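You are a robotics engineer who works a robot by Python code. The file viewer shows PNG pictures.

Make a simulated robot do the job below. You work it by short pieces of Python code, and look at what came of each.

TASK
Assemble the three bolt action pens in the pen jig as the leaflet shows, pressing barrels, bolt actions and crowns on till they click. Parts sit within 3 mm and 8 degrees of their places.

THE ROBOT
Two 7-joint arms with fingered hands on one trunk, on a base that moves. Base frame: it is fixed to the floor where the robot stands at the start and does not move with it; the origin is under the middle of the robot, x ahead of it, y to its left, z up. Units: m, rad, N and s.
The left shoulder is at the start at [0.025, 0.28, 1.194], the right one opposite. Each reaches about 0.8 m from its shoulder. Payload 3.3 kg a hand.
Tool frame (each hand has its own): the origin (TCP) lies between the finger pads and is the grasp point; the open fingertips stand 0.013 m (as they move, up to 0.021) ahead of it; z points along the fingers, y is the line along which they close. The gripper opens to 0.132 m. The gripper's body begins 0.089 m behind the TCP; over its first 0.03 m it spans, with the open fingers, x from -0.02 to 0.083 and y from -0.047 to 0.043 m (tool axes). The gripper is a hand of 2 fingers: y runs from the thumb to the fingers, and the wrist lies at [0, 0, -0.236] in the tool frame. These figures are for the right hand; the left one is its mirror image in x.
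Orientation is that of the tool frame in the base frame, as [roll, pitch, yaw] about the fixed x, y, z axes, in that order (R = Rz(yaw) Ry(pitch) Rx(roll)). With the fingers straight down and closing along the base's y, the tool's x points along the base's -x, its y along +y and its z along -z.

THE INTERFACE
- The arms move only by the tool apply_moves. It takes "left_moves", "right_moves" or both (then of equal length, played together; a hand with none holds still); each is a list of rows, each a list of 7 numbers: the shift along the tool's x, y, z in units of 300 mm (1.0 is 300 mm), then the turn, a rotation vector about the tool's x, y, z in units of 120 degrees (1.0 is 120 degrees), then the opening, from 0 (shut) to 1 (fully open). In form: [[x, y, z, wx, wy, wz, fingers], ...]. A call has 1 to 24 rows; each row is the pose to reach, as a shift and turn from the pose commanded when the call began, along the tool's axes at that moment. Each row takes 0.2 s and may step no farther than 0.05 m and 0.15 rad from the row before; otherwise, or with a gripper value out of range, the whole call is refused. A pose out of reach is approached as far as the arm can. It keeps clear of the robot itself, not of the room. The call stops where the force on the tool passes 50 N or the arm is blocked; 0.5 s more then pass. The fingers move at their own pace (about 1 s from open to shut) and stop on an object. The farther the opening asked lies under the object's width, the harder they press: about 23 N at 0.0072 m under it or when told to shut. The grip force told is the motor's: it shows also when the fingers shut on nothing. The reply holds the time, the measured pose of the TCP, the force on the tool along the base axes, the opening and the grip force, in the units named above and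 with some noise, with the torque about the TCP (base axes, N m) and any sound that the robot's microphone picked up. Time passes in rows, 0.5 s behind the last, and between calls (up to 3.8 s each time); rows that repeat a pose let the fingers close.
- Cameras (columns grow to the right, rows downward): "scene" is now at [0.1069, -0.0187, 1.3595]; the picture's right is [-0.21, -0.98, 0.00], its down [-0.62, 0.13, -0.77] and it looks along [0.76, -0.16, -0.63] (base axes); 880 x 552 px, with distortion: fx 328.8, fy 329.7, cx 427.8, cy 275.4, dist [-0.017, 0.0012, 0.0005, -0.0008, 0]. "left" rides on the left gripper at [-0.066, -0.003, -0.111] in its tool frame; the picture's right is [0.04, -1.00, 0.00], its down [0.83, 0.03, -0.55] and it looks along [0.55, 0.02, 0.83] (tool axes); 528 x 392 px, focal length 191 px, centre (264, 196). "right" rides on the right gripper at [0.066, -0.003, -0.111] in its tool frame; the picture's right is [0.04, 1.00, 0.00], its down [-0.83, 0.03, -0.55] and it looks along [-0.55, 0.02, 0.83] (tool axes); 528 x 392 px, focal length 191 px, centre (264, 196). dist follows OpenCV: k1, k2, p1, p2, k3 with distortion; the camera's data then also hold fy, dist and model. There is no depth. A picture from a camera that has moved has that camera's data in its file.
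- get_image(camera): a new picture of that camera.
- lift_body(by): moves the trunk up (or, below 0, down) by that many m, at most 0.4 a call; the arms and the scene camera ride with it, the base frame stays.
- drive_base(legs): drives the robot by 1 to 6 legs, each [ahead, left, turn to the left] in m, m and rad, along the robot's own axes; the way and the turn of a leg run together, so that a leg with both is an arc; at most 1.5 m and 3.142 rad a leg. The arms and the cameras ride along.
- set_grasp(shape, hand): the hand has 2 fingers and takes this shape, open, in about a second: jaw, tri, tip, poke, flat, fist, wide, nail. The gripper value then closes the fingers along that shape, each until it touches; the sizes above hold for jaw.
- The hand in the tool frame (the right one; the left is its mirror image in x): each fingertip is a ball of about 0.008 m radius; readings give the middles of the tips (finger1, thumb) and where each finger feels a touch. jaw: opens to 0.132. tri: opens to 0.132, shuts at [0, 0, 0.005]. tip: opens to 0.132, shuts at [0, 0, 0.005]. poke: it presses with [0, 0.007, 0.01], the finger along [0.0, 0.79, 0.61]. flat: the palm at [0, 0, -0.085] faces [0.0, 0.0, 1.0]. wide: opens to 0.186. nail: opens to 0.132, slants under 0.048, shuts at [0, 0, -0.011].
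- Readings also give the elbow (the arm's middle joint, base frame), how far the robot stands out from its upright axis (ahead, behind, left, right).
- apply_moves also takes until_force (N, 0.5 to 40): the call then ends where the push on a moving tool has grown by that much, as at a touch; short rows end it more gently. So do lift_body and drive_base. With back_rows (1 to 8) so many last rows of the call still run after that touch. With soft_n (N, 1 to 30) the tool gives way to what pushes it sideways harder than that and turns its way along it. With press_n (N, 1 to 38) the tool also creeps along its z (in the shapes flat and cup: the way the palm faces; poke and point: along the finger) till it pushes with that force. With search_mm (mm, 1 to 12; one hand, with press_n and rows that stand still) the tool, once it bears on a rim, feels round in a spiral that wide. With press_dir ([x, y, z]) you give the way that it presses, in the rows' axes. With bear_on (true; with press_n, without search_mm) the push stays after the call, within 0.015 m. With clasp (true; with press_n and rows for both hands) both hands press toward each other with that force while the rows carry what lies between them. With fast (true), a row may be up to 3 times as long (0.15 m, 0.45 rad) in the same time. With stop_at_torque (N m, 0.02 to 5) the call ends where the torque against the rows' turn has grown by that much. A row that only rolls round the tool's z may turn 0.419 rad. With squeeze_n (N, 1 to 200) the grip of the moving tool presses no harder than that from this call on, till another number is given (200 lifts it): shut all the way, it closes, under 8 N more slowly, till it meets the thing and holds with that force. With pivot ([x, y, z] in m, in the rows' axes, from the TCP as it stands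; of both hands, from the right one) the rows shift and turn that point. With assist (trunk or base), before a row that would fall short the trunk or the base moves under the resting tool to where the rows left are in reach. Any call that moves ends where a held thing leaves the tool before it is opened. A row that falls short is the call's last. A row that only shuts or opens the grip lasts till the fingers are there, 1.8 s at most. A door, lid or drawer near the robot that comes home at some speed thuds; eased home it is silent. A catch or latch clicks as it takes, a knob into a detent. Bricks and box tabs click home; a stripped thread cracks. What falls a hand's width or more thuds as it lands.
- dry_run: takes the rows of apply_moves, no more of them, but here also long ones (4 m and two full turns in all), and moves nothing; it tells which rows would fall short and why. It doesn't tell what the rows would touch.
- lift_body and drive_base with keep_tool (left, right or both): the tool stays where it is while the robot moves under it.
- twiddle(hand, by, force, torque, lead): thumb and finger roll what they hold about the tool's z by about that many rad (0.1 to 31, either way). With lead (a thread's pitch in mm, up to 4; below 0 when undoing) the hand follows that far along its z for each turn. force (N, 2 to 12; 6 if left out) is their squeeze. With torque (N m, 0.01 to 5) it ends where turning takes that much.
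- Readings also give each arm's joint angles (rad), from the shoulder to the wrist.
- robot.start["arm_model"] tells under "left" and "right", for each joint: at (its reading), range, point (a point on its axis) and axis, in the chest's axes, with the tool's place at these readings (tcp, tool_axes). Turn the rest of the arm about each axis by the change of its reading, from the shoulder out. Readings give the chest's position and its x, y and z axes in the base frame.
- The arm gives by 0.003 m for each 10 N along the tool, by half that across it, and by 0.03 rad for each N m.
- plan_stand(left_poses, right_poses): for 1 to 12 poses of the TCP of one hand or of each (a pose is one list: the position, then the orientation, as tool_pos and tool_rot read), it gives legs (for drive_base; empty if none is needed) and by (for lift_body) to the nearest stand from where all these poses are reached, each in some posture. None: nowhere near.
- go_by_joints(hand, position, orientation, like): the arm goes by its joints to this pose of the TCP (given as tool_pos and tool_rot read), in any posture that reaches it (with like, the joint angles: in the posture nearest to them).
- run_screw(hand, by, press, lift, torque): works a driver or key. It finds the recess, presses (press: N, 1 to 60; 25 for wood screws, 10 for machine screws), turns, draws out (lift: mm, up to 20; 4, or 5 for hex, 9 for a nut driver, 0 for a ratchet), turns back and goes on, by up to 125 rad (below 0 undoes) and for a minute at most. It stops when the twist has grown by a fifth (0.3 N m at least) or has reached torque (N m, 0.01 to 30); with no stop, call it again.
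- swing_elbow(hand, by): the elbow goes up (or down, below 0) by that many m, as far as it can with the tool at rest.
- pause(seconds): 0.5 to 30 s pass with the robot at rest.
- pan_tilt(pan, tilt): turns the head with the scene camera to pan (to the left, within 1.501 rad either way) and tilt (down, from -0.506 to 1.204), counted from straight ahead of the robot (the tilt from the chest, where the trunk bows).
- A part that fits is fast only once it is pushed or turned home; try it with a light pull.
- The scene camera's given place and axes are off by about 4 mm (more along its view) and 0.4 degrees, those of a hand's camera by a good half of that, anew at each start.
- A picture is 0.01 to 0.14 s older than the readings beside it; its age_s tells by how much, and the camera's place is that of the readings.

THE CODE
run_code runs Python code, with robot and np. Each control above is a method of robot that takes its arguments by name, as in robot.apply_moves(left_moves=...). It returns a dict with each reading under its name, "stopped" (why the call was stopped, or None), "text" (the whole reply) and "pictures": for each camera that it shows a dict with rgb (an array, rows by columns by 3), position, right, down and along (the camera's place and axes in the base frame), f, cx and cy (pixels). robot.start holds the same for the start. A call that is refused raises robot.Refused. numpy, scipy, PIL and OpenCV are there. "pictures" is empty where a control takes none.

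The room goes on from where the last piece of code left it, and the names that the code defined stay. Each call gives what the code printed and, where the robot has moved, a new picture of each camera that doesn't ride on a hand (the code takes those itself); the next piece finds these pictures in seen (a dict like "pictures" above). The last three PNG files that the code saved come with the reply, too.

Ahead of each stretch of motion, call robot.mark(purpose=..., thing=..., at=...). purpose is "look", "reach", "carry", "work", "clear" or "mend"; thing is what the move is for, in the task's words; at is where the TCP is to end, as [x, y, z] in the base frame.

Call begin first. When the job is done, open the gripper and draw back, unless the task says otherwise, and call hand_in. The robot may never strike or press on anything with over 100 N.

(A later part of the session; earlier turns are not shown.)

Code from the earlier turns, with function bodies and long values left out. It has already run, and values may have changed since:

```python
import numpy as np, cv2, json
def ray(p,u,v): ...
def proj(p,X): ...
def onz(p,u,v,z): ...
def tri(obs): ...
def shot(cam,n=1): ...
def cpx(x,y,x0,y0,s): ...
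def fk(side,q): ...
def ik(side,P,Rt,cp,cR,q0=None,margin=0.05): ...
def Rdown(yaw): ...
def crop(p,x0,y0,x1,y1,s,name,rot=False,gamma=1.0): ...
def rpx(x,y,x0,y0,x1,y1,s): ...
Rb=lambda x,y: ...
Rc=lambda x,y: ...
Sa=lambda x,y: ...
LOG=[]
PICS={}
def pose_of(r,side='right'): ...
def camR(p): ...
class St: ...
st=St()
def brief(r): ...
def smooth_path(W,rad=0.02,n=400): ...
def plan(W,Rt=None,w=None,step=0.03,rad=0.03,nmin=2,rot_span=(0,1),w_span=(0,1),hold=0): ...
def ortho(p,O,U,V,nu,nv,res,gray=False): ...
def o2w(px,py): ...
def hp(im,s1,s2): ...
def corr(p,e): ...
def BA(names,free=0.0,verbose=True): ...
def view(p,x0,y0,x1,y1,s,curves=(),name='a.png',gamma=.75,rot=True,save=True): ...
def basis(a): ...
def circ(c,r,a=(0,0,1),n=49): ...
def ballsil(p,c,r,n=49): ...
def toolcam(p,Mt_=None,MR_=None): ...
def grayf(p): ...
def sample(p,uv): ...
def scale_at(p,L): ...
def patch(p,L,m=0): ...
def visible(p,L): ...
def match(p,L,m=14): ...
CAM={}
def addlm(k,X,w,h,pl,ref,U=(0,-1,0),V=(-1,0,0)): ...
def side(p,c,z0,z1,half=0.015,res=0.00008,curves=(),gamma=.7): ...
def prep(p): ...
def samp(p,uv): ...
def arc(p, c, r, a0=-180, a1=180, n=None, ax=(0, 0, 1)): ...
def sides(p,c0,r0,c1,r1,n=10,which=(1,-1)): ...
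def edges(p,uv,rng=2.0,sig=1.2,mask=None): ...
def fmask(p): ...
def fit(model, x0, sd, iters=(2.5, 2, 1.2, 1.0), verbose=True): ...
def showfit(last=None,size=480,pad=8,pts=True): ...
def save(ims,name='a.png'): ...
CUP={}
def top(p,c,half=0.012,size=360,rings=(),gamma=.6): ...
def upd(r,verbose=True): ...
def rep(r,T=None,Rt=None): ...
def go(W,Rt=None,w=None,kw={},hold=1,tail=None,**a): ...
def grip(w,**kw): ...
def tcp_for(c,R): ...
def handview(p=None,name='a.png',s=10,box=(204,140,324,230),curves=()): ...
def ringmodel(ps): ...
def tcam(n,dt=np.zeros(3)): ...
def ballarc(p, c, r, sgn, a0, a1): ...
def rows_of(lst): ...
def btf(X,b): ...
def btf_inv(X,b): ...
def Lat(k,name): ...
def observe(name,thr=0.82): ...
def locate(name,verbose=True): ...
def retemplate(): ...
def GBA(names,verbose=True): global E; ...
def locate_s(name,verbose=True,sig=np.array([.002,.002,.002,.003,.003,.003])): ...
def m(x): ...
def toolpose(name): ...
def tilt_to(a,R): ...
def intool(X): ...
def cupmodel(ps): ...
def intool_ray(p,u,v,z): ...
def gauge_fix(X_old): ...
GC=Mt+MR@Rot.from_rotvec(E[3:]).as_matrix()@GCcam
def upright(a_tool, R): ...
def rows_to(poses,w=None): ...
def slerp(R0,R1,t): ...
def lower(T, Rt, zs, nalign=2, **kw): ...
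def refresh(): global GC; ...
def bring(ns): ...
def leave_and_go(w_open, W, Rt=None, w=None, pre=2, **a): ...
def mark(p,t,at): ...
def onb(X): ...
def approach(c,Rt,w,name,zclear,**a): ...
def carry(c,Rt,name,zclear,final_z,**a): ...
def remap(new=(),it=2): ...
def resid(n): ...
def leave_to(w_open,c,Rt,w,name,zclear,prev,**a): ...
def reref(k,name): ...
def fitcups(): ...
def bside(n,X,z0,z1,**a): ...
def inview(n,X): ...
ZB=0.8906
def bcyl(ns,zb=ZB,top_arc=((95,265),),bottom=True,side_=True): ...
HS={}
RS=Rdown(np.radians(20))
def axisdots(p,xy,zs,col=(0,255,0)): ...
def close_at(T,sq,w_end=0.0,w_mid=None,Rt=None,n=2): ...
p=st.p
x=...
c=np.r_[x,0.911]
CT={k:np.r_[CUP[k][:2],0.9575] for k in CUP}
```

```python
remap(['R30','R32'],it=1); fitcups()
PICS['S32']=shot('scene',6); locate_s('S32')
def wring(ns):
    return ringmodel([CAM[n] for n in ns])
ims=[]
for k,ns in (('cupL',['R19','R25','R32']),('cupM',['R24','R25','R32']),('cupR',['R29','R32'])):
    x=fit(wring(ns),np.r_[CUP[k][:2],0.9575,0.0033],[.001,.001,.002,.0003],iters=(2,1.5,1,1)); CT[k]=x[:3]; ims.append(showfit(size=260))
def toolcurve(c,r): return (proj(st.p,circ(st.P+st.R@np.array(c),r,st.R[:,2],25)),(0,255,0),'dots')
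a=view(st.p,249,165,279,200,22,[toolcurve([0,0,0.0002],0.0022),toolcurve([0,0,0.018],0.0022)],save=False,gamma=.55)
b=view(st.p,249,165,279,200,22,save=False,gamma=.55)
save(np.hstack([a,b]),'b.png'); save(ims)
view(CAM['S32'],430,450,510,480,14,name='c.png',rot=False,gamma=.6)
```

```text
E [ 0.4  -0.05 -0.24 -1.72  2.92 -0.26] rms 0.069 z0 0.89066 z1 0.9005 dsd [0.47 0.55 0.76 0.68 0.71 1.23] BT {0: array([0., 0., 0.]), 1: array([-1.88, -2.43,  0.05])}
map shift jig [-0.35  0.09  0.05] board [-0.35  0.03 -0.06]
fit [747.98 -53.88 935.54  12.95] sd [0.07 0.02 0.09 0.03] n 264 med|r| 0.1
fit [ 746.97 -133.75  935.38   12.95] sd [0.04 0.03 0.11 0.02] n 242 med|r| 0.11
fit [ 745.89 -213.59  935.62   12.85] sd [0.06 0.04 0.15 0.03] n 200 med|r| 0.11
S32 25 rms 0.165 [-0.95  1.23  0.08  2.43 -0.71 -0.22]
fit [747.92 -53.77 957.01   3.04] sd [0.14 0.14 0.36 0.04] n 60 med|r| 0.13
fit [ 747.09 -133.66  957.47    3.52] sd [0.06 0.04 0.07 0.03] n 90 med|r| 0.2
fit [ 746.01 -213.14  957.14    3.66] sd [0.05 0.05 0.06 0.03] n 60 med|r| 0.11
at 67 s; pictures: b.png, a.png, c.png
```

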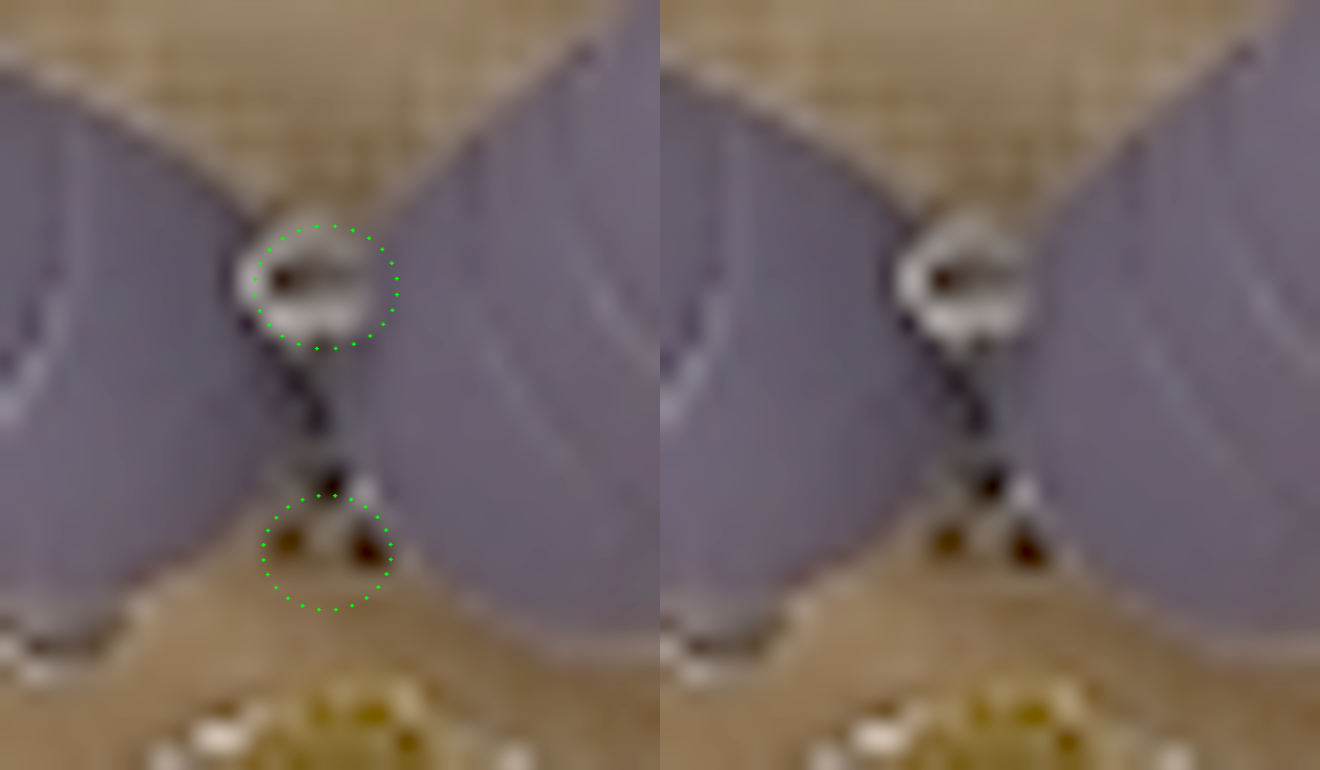

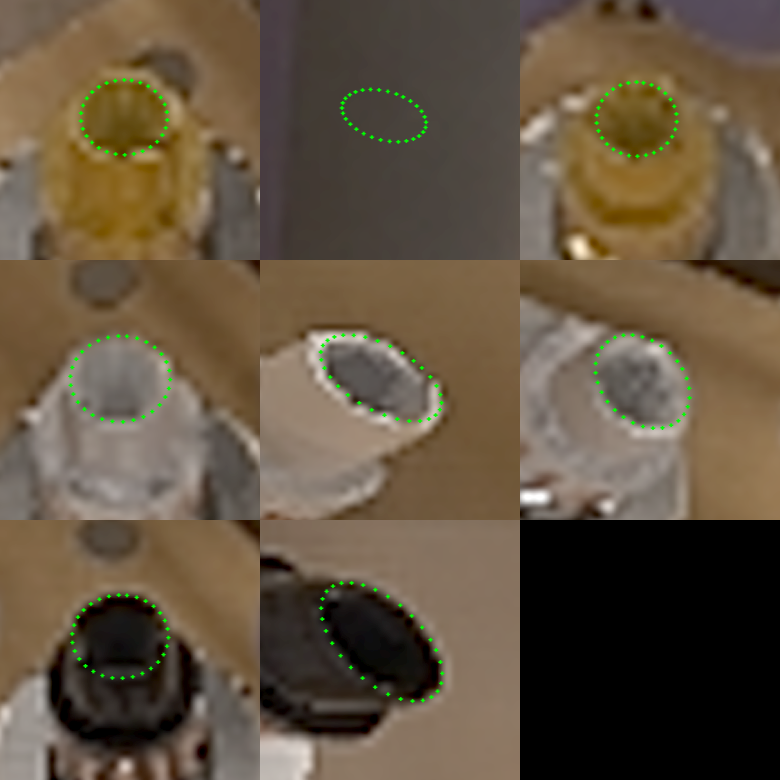

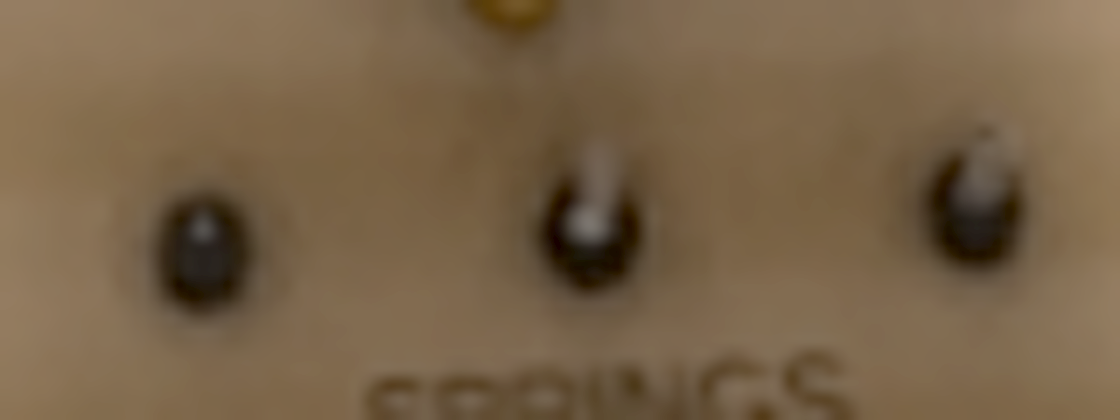

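```python
low=np.array([-0.0003,0.0,0.019]); 
T=np.r_[CT['cupL'][:2],0]-st.R@low; z0=st.P[2]
Ri=st.R.copy()
r=lower(T,Ri,[z0-.002,z0-.005,z0-.008,z0-.010,0.979,0.979,0.979],nalign=3)
def lowoff(low,c): return (st.P+st.R@low-c)*1000
print(lowoff(low,CT['cupL']))
def wcurve(c,r,col=(255,0,0)): return (proj(st.p,circ(c,r,n=25)),col,'dots')
a=view(st.p,249,160,279,200,22,[toolcurve([-0.0003,0.0006,0.0002],0.0022),toolcurve(low,0.0022),wcurve(CT['cupL'],0.0032)],save=False,gamma=.55)
b=view(st.p,249,160,279,200,22,save=False,gamma=.55)
save(np.hstack([a,b]))
```

```text
R33 t=68.1 lm=12 P=[746.85 -55.28 979.44] err=[-0.76 -1.34  0.44] rerr=[-1.1  1.  -0.6]
   read-vis=[ 1.2 -0.1 -0.1] F=[-0.3, -0.3, -0.7] w=0.0004 g=2.9 tips=[[0.0003, 0.0083, 0.0036], [0.0001, -0.0077, 0.0049]]
   right_mean force [-0.4, 0.21, 0.12]
   right_touch [[-0.0002, 0.002, 0.005], [0.0003, -0.001, 0.0049]]
[-0.7778 -1.3635  3.4285]
at 68 s; pictures: scene, a.png
```

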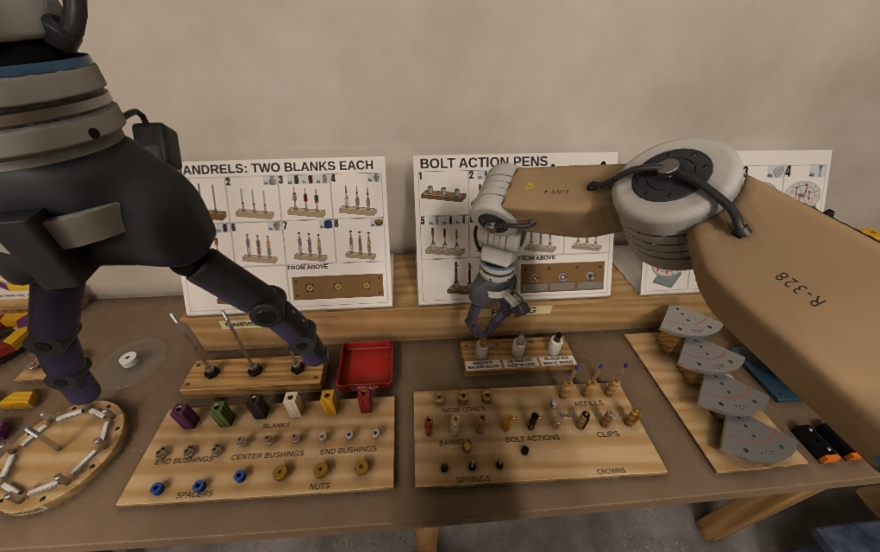

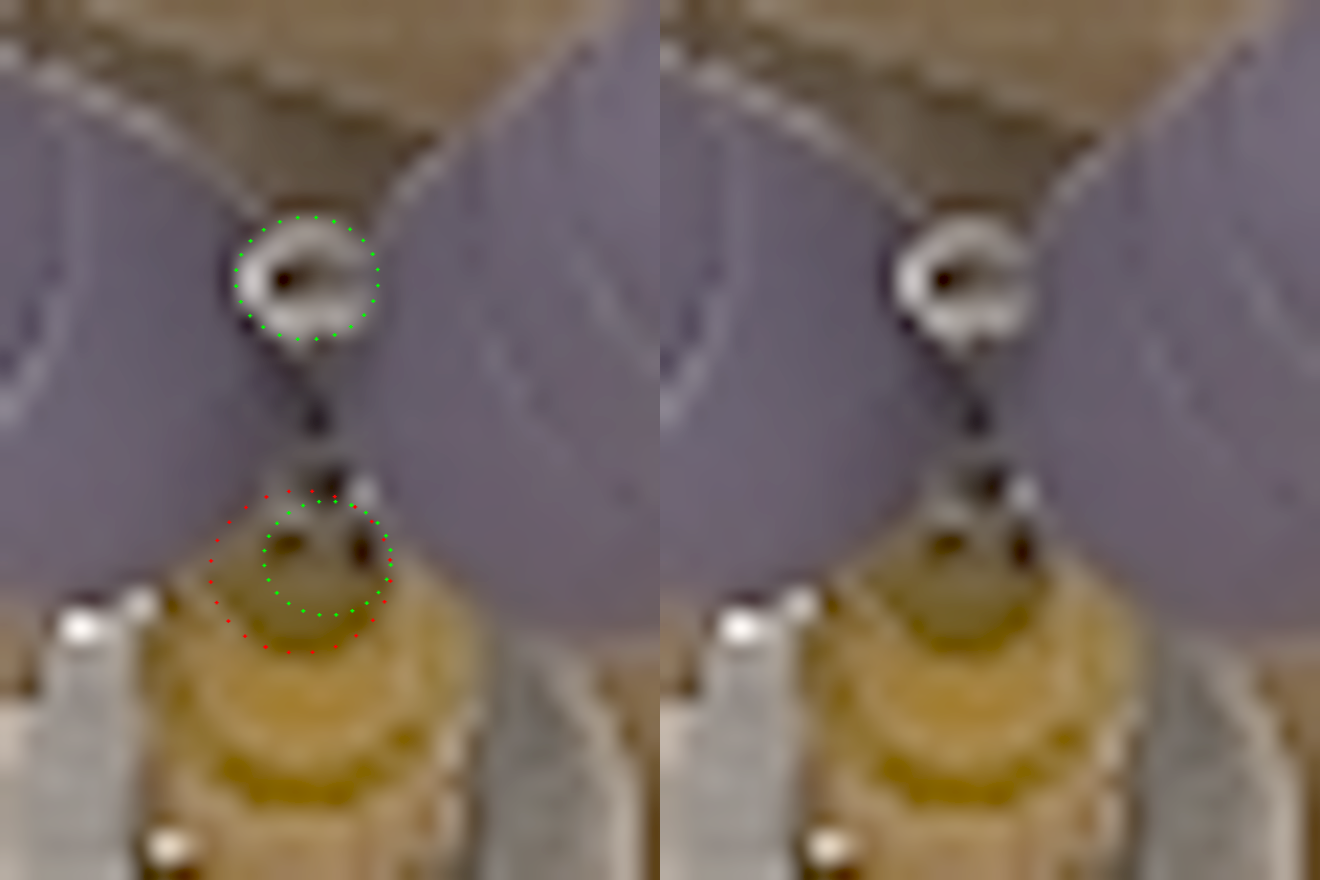

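```python
def trim(low,c,dz,rows=3):
    T=np.r_[c[:2],0]-st.R@low; z=st.P[2]-dz
    r=lower(T,st.R.copy(),[st.P[2]-dz/2]+[z]*(rows-1),nalign=1); print('low end off',lowoff(low,c).round(2)); return r
low=np.array([-0.0005,0.0,0.019])
r=trim(low,CT['cupL'],0.0015)
def both(curves,box=(249,160,279,200),s=20,name='a.png'):
    save(np.hstack([view(st.p,*box,s,curves,save=False,gamma=.55),view(st.p,*box,s,save=False,gamma=.55)]),name)
both([toolcurve(low,0.0022),wcurve(CT['cupL'],0.0032)])
for l in LOG[-4:]: print(l['q'])
```

```text
R34 t=68.8 lm=10 P=[747.32 -53.16 977.6 ] err=[-0.12  0.82 -0.34] rerr=[ 0.  -0.  -0.1]
   read-vis=[-0.2 -0.8 -1.2] F=[0.7, 0.3, 0.4] w=0.0004 g=2.7 tips=[[0.0003, 0.0083, 0.0036], [0.0001, -0.0077, 0.0049]]
   right_touch [[0.0, 0.0016, 0.0049], [0.0004, -0.0013, 0.0053]]
low end off [-0.12  0.82  1.59]
[1.599, 0.054, -2.023, 1.784, -1.122, -0.072, 1.485]
[1.758, 0.113, -2.257, 0.925, -1.112, 0.532, 0.66]
[1.735, 0.124, -2.251, 0.932, -1.098, 0.508, 0.663]
[1.728, 0.115, -2.255, 0.918, -1.094, 0.511, 0.661]
at 69 s; pictures: scene, a.png
```

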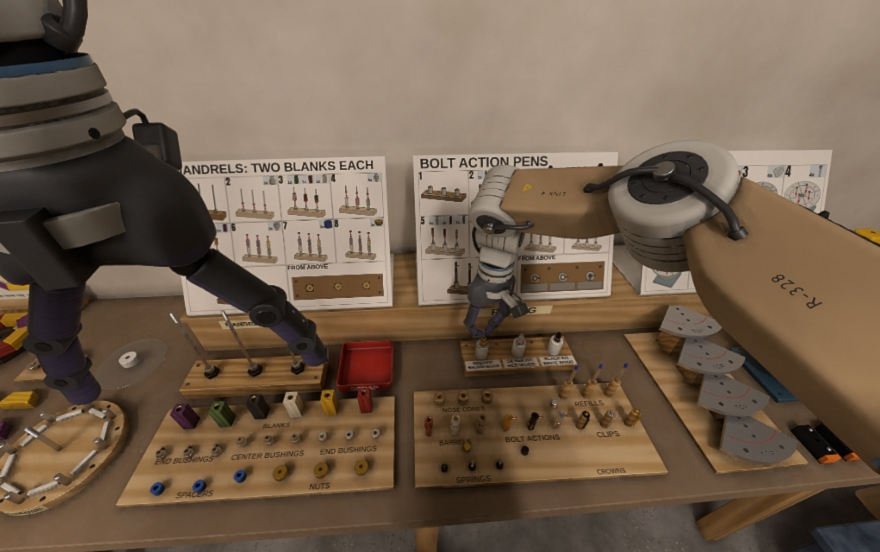

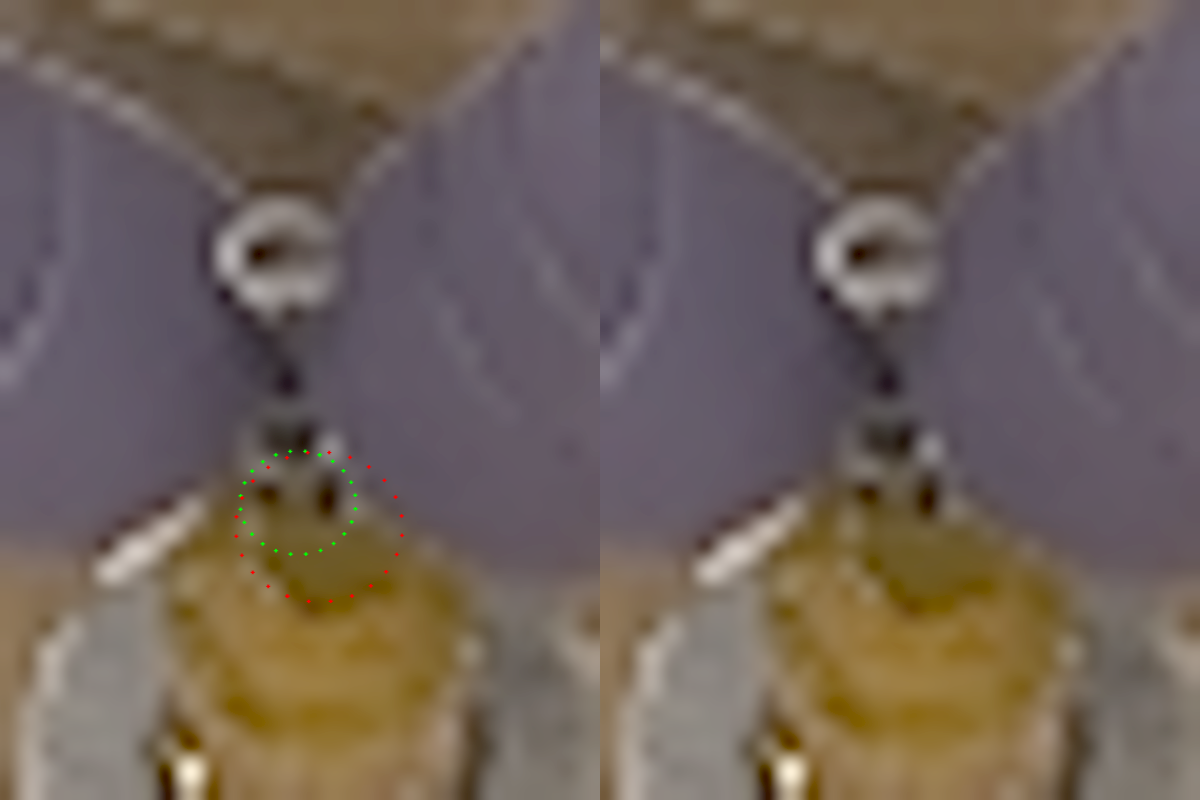

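```python
T=st.P+np.array([0.0001,-0.0005,0]); z0=st.P[2]
r=lower(T,st.R.copy(),list(np.linspace(z0-0.0005,0.9695,8))+[0.9695],nalign=1,until_force=1.2)
print('low end off',lowoff(low,CT['cupL']).round(2))
both([toolcurve([-0.0003,0.0006,0.0002],0.0022),wcurve(CT['cupL'],0.0032)])
```

```text
R35 t=71.0 lm=10 P=[747.93 -53.64 968.92] err=[ 0.51  0.02 -0.58] rerr=[ 0.4 -0.2  0.1]
   read-vis=[-0.1 -1.3 -0.2] F=[0.4, 0.2, 0.4] w=0.0004 g=3.5 tips=[[0.0003, 0.0083, 0.0036], [0.0001, -0.0077, 0.0049]]
   right_touch [[-0.0006, 0.0025, 0.0055], [0.0006, -0.0006, 0.0058]]
low end off [ 0.49  0.35 -7.09]
at 71 s; pictures: scene, a.png
```

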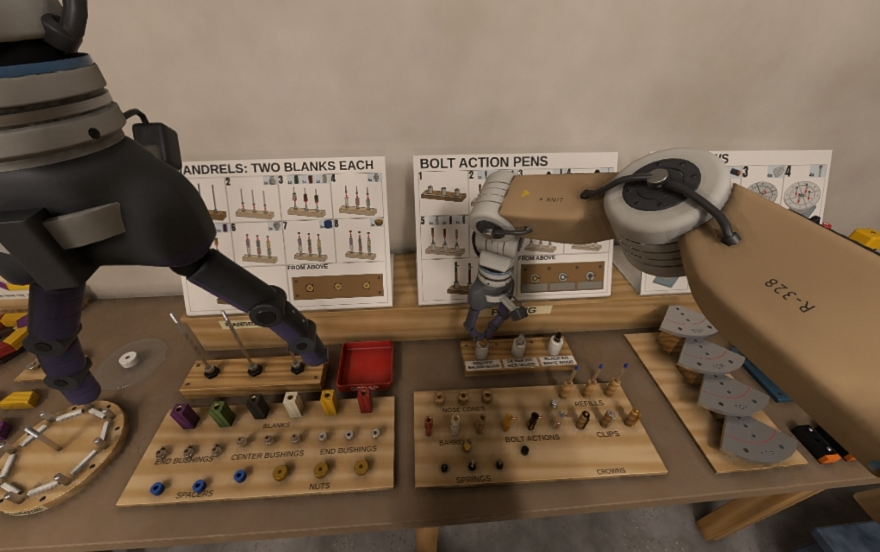

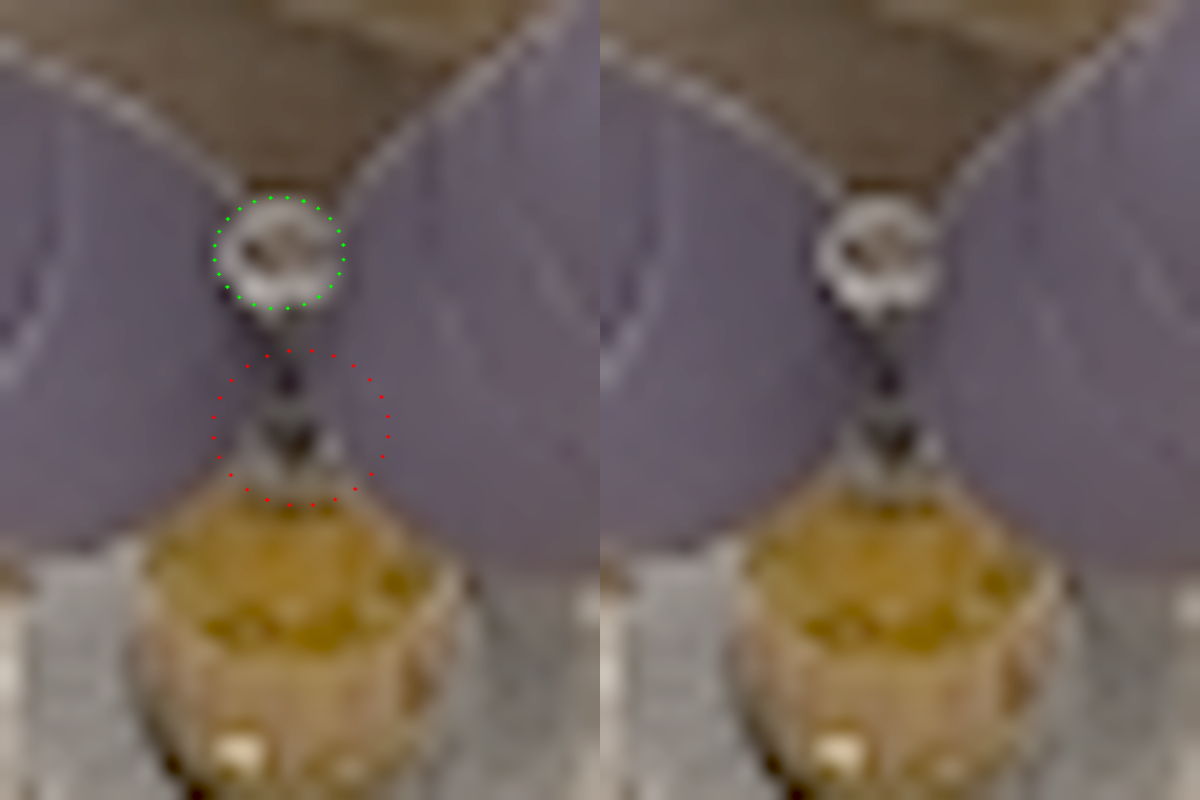

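```python
mark('clear','spring',st.P+[0,0,0.012])
r=leave_and_go(0.014,[st.P+[0,0,0.010]],None,hold=0,nmin=2,step=0.01)
both([wcurve(CT['cupL'],0.0032)],box=(239,155,289,205),s=12)
```

```text
R36 landmarks 10 rms px 0.145 d [ 0.27 -0.12  0.36  1.16  0.49 -0.12]
R36 t=72.7 lm=10 P=[748.25 -53.09 978.69] err=[ 0.32  0.56 -0.23]
   read-vis=[-0.  -0.9 -0.7] F=[0.7, -0.3, -1.4] w=0.0136 g=0.0 tips=[[-0.0006, 0.0155, 0.0059], [-0.0001, -0.0159, 0.0046]]
at 73 s; pictures: scene, a.png
```

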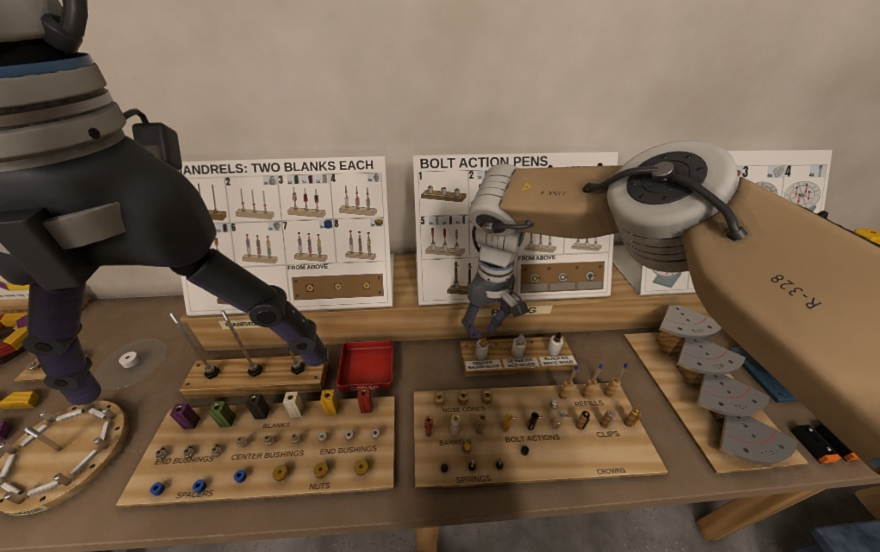

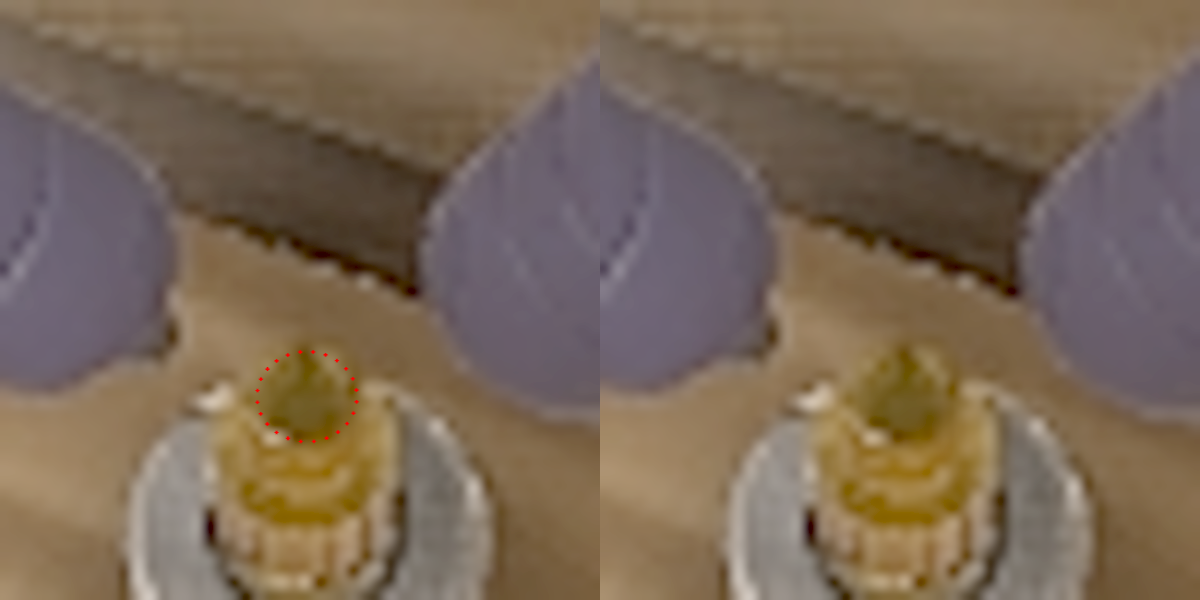

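```python
def fit_holder(c):
    p=st.p
    x=fit(lambda x:[(p,arc(p,[x[0],x[1],ZB],0.0058,-85,85,14))]+[(p,s) for s in sides(p,[x[0],x[1],ZB],0.0058,[x[0],x[1],0.896],0.0058,4)],c[:2],[.001,.001]); print('vs predicted',(x-c[:2])*1000)
    return x
c=onb(np.r_[HS[2][:2],0.9115])+[-0.0002,0,0]
r=approach(c,RS,0.014,'spring',0.982,step=0.035,rad=0.04)
c=np.r_[fit_holder(c),0.9115]
print('offset (tool)',(intool(c)-GC)*1000)
both([axisdots(st.p,c,np.arange(0.896,0.9201,0.004))],box=(239,160,289,210),s=12)
```

```text
R37 landmarks 14 rms px 0.161 d [ 0.11  0.42  1.85 -0.43  0.66 -0.52]
R37 t=76.0 lm=14 P=[529.91   5.95 918.16] err=[-0.35  0.64  1.68] rerr=[-0.1  1.6  0.6]
   read-vis=[ 0.7 -1.2 -0.7] F=[-0.2, 0.1, 0.4] w=0.0136 g=0.0 tips=[[-0.0006, 0.0155, 0.0059], [-0.0001, -0.0159, 0.0046]]
   right_mean force [0.28, 0.16, -0.03]
fit [530.43   5.03] sd [0.08 0.06] n 22 med|r| 0.1
vs predicted [0.0677 0.1105]
offset (tool) [-0.2198 -0.6431  1.6829]
at 76 s; pictures: scene, a.png
```

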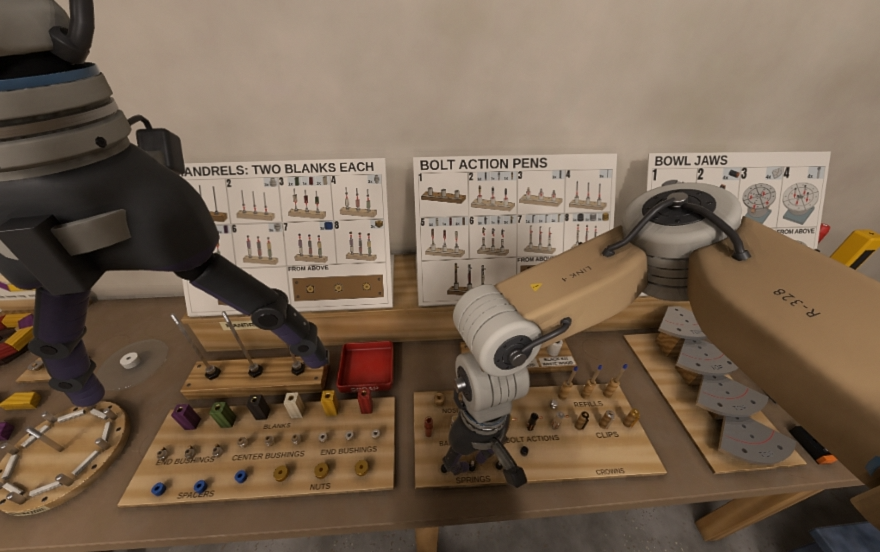

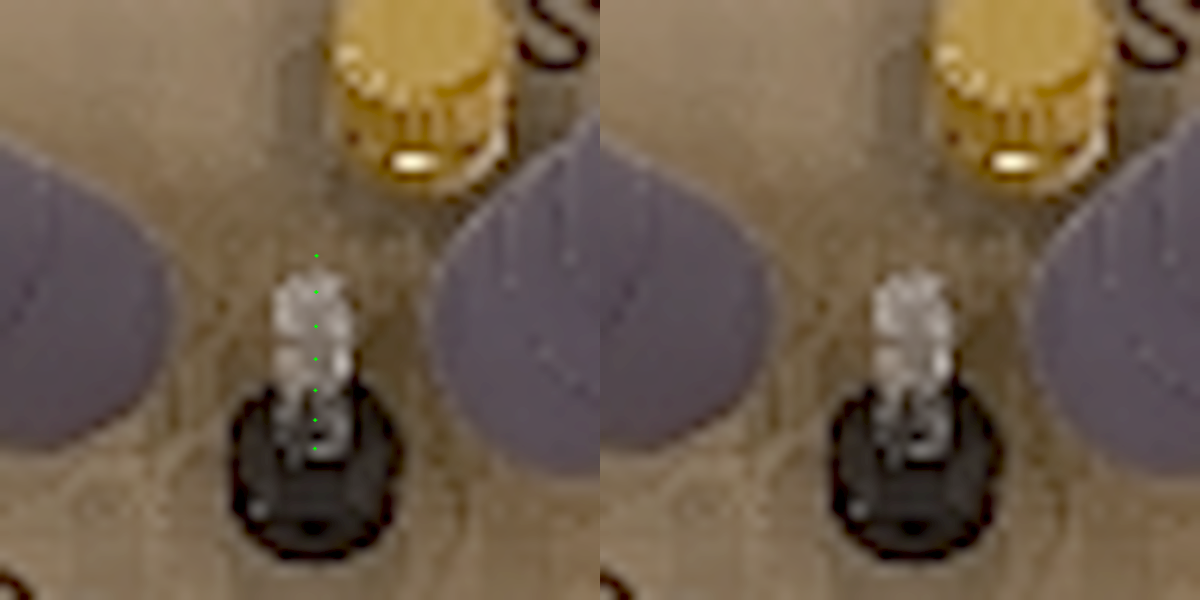

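```python
def part(T,g=0.6): return np.r_[st.P[:2]+g*(np.array(T[:2])-st.P[:2]),T[2]]
c[2]=0.9112
r=close_at(part(tcp_for(c,st.R)),3,w_end=0.0015)
print('spring axis in tool',(intool(np.r_[c[:2],0.9148])*1000).round(2),(intool(np.r_[c[:2],0.897])*1000).round(2))
stop=intool(np.r_[c[:2],0.9148]); low=intool(np.r_[c[:2],0.897])
a=view(st.p,249,160,279,200,16,[toolcurve(stop,0.0022),toolcurve(low,0.0022)],save=False,gamma=.55)
assert 'right_touch' in r and r['right_gripper_force']>1.5
r=carry([*CT['cupM'][:2],0.977],RS,'spring',1.0,0.97,step=0.028)
print('low end off',lowoff(low,CT['cupM']).round(2))
save(np.hstack([a,view(st.p,249,160,279,200,16,[toolcurve(stop,0.0022),toolcurve(low,0.0022),wcurve(CT['cupM'],0.0032)],save=False,gamma=.55),view(st.p,249,160,279,200,16,save=False,gamma=.55)]))
```

```text
R38 landmarks 14 rms px 0.151 d [ 0.39 -0.17  0.56  0.21 -0.58 -0.73]
R38 t=77.6 lm=14 P=[530.02   4.84 916.75] err=[-0.15 -0.79  0.57] rerr=[ 0.4 -0.3  0.6]
   read-vis=[-1.5 -1.5 -2. ] F=[0.2, 0.4, 0.0] w=0.0002 g=2.2 tips=[[-0.0005, 0.009, 0.005], [-0.0004, -0.0088, 0.0053]]
   right_mean force [-0.01, -0.15, 0.42]
   right_touch [[0.0003, 0.0014, 0.0045], [-0.0009, -0.0017, 0.005]]
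spring axis in tool [-0.45  0.04  1.94] [-0.47  0.03 19.74]
R39 landmarks 11 rms px 0.132 d [-0.2  -0.29  0.33 -0.51  0.71  1.99]
R39 t=81.9 lm=11 P=[ 747.06 -134.51  980.38] err=[ 0.06 -1.23 -1.59] rerr=[0.3 1.1 1. ]
   read-vis=[ 0.  -0.8 -0.4] F=[0.0, 0.2, 0.5] w=0.0003 g=3.3 tips=[[-0.0005, 0.009, 0.005], [-0.0004, -0.0088, 0.0053]]
   right_mean force [0.03, 0.3, 0.12]
   right_touch [[0.0, 0.0016, 0.0056], [0.0003, -0.002, 0.0041]]
low end off [ 0.38 -0.65  3.17]
at 82 s; pictures: scene, a.png
```

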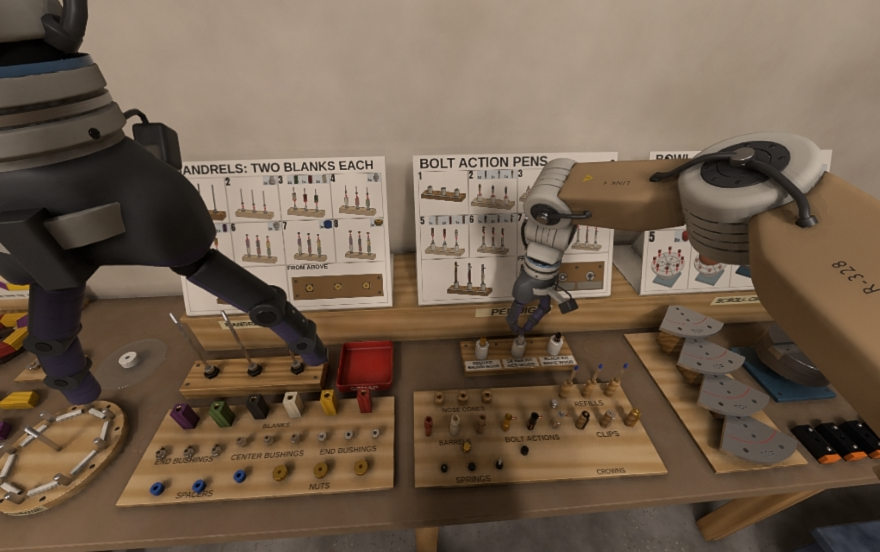

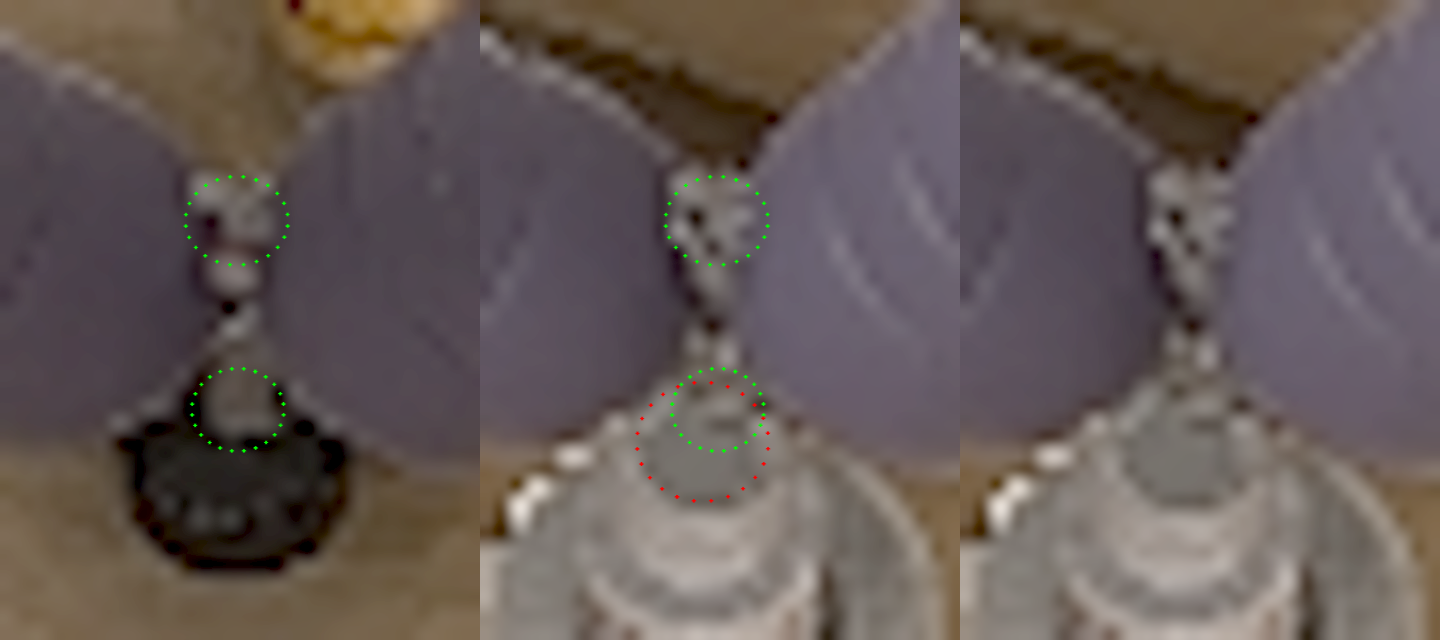

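```python
def feed(low,c,zend,g=0.7,n=10,force=1.2):
    off=lowoff(low,c)/1000; T=st.P-np.r_[off[:2]*g,0]; z0=st.P[2]
    r=lower(T,st.R.copy(),[z0-0.0003]+list(np.linspace(z0-0.001,zend,n))+[zend],nalign=1,until_force=force)
    print('low end off',lowoff(low,c).round(2)); return r
r=feed(low,CT['cupM'],0.9697)
both([toolcurve(stop,0.0022),wcurve(CT['cupM'],0.0032)],s=14)
```

```text
R40 t=84.1 lm=11 P=[ 746.85 -134.31  975.92] err=[ 0.06 -0.26  6.22] rerr=[ 1.3 -0.7  0.3]
   read-vis=[ 0.  -1.1 -1.8] F=[0.3, -0.6, 0.8] w=0.0004 g=3.0 tips=[[-0.0005, 0.009, 0.005], [-0.0004, -0.008, 0.0038]]
   right_touch [[0.0004, 0.0016, 0.0051], [-0.0004, -0.0023, 0.0049]]
   stopped in row 8 (right hand): the force on the tool changed by as much as was asked; the commanded pose now lies on the row's line, as far along as the tool got
low end off [ 0.19 -0.43 -1.29]
at 84 s; pictures: scene, a.png
```

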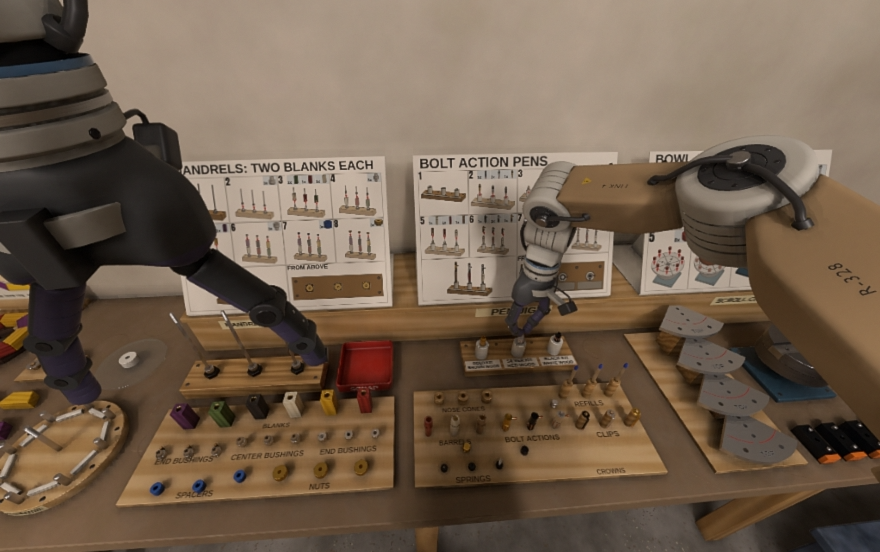

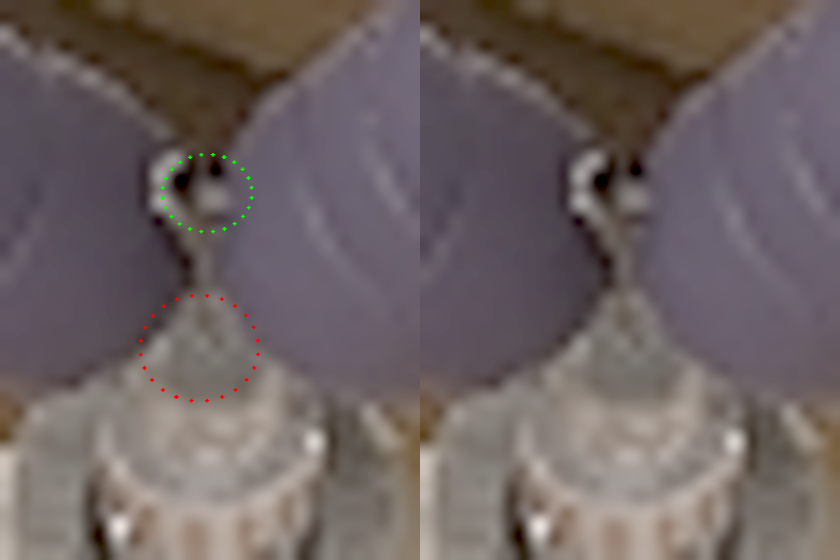

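```python
def zoom(p,box,s,curves=(),lo=None):
    x0,y0,x1,y1=box; im=p['rgb'][y0:y1,x0:x1].astype(float); a,b=np.percentile(im,[0.5,99.5])
    q=dict(p); q['rgb']=np.clip((p['rgb']-a)/(b-a)*255,0,255).astype(np.uint8)
    return view(q,*box,s,curves,save=False,gamma=.9)
P40=dict(st.p); P40['rgb']=shot('right',16)['rgb']; P40.pop('_sp',None)
save(np.hstack([zoom(CAM['R39'],(252,165,277,195),22),zoom(P40,(252,165,277,195),22,[wcurve(CT['cupM'],0.0032)])]))
PICS['S40']=shot('scene',12); locate_s('S40')
cur=[(proj(CAM['S40'],[st.P+st.R@np.array([-0.0005,0,z]) for z in (0.0019,0.0185)]),(0,255,0),'dots')]
view(CAM['S40'],505,315,540,355,20,cur,'b.png',rot=False,gamma=.6)
```

```text
S40 26 rms 0.157 [-0.86  1.23  0.19  2.44 -0.62 -0.17]
at 84 s; pictures: a.png, b.png
```

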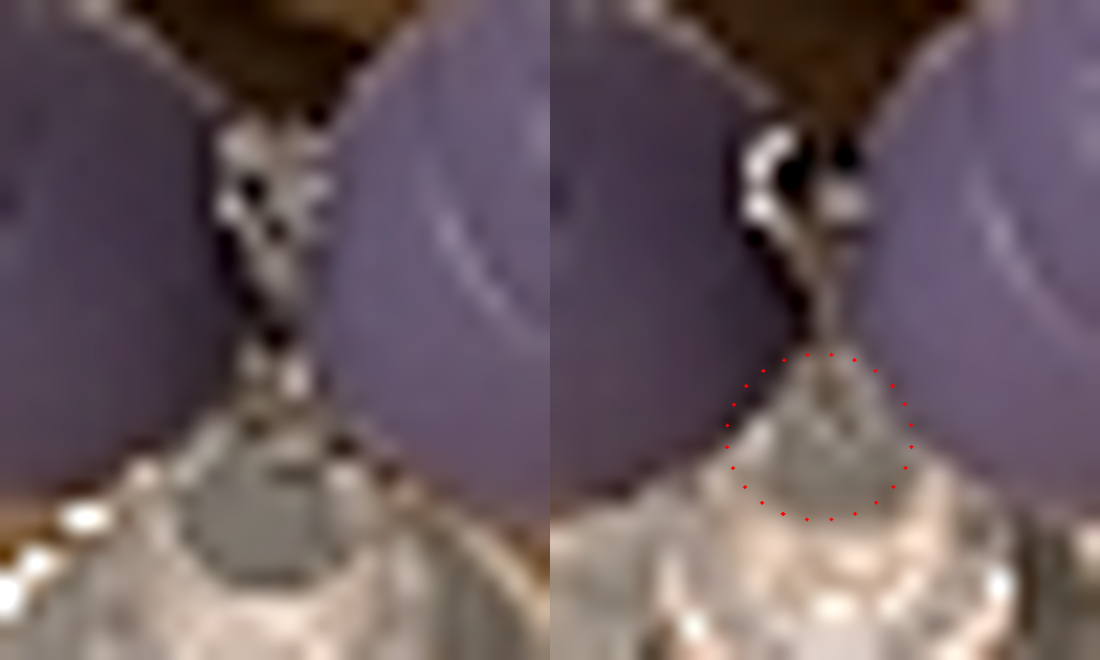

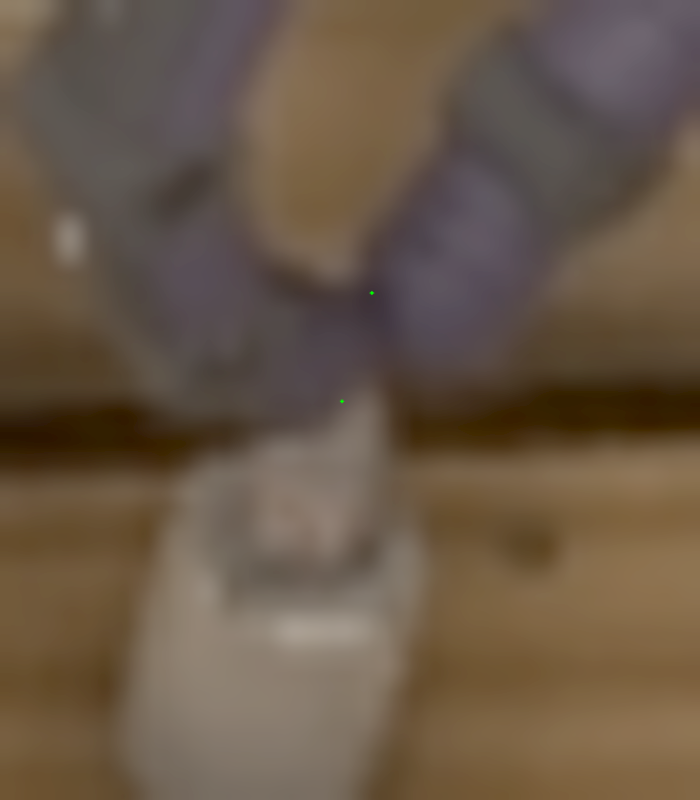

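```python
low=np.array([-0.0008,-0.0003,0.0175]); print(lowoff(low,CT['cupM']))
off=lowoff(low,CT['cupM'])/1000; T=st.P-np.r_[off[:2],0]; z0=st.P[2]
r=lower(T,st.R.copy(),[z0+0.0005,z0+0.0005,z0+0.0003]+list(np.linspace(z0-0.0004,0.9697,7))+[0.9697],nalign=2,until_force=1.2)
print('low end off',lowoff(low,CT['cupM']).round(2))
save(np.hstack([zoom(P40,(252,165,277,195),20),zoom(st.p,(252,165,277,195),20,[wcurve(CT['cupM'],0.0032)])]))
```

```text
[ 0.6065 -0.6289  0.9498]
R41 t=86.5 lm=11 P=[ 745.27 -133.15  969.16] err=[-0.97  0.53 -0.54] rerr=[-1.3  0.7  0.1]
   read-vis=[ 0.4 -0.3 -0.3] F=[0.0, 0.6, 0.4] w=0.0004 g=2.8 tips=[[-0.0005, 0.009, 0.005], [-0.0004, -0.008, 0.0038]]
   right_touch [[-0.0002, 0.0021, 0.0051], [-0.0007, -0.0022, 0.0049]]
low end off [-0.99  0.51 -5.82]
at 87 s; pictures: scene, a.png
```

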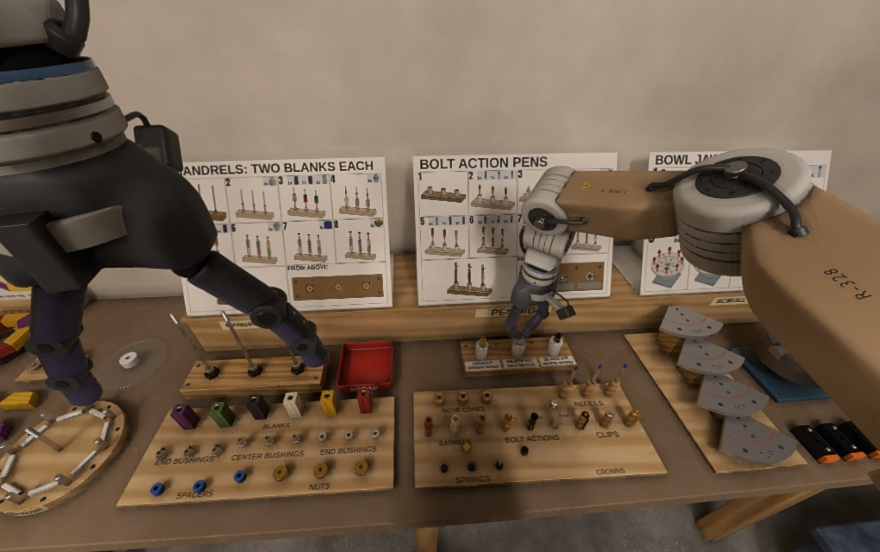

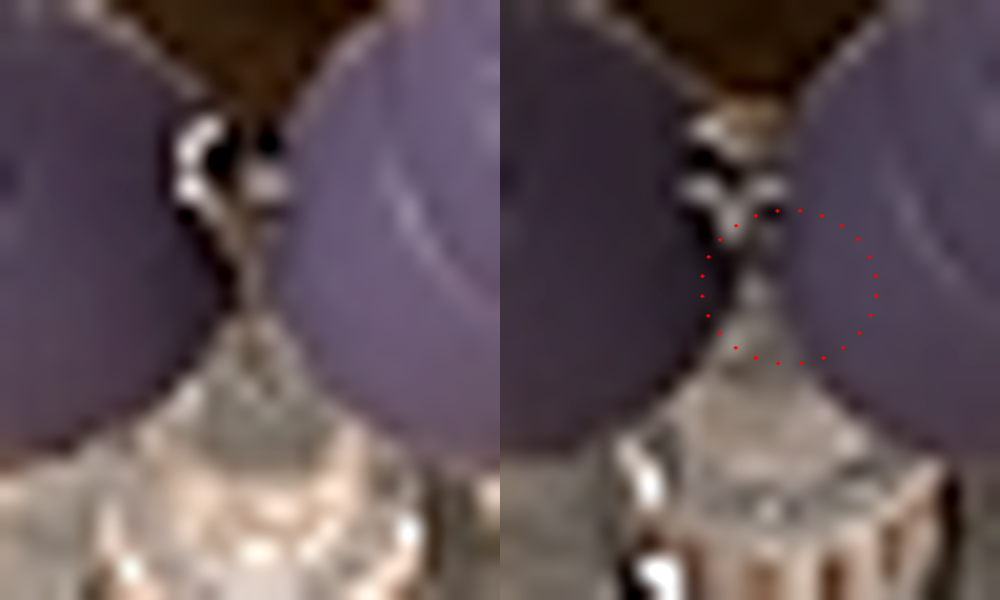

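```python
mark('clear','spring',st.P+[0,0,0.012])
r=leave_and_go(0.014,[st.P+[0,0,0.010]],None,hold=0,nmin=2,step=0.01)
both([wcurve(CT['cupM'],0.0032)],box=(229,140,299,210),s=8)
```

```text
R42 t=88.2 lm=11 P=[ 746.23 -132.49  979.53] err=[0.96 0.66 0.38]
   read-vis=[ 0.1 -1.8 -0.4] F=[-0.6, 0.3, 0.5] w=0.0122 g=0.1 tips=[[0.0002, 0.0147, 0.0061], [-0.0001, -0.0146, 0.0045]]
at 88 s; pictures: scene, a.png
```

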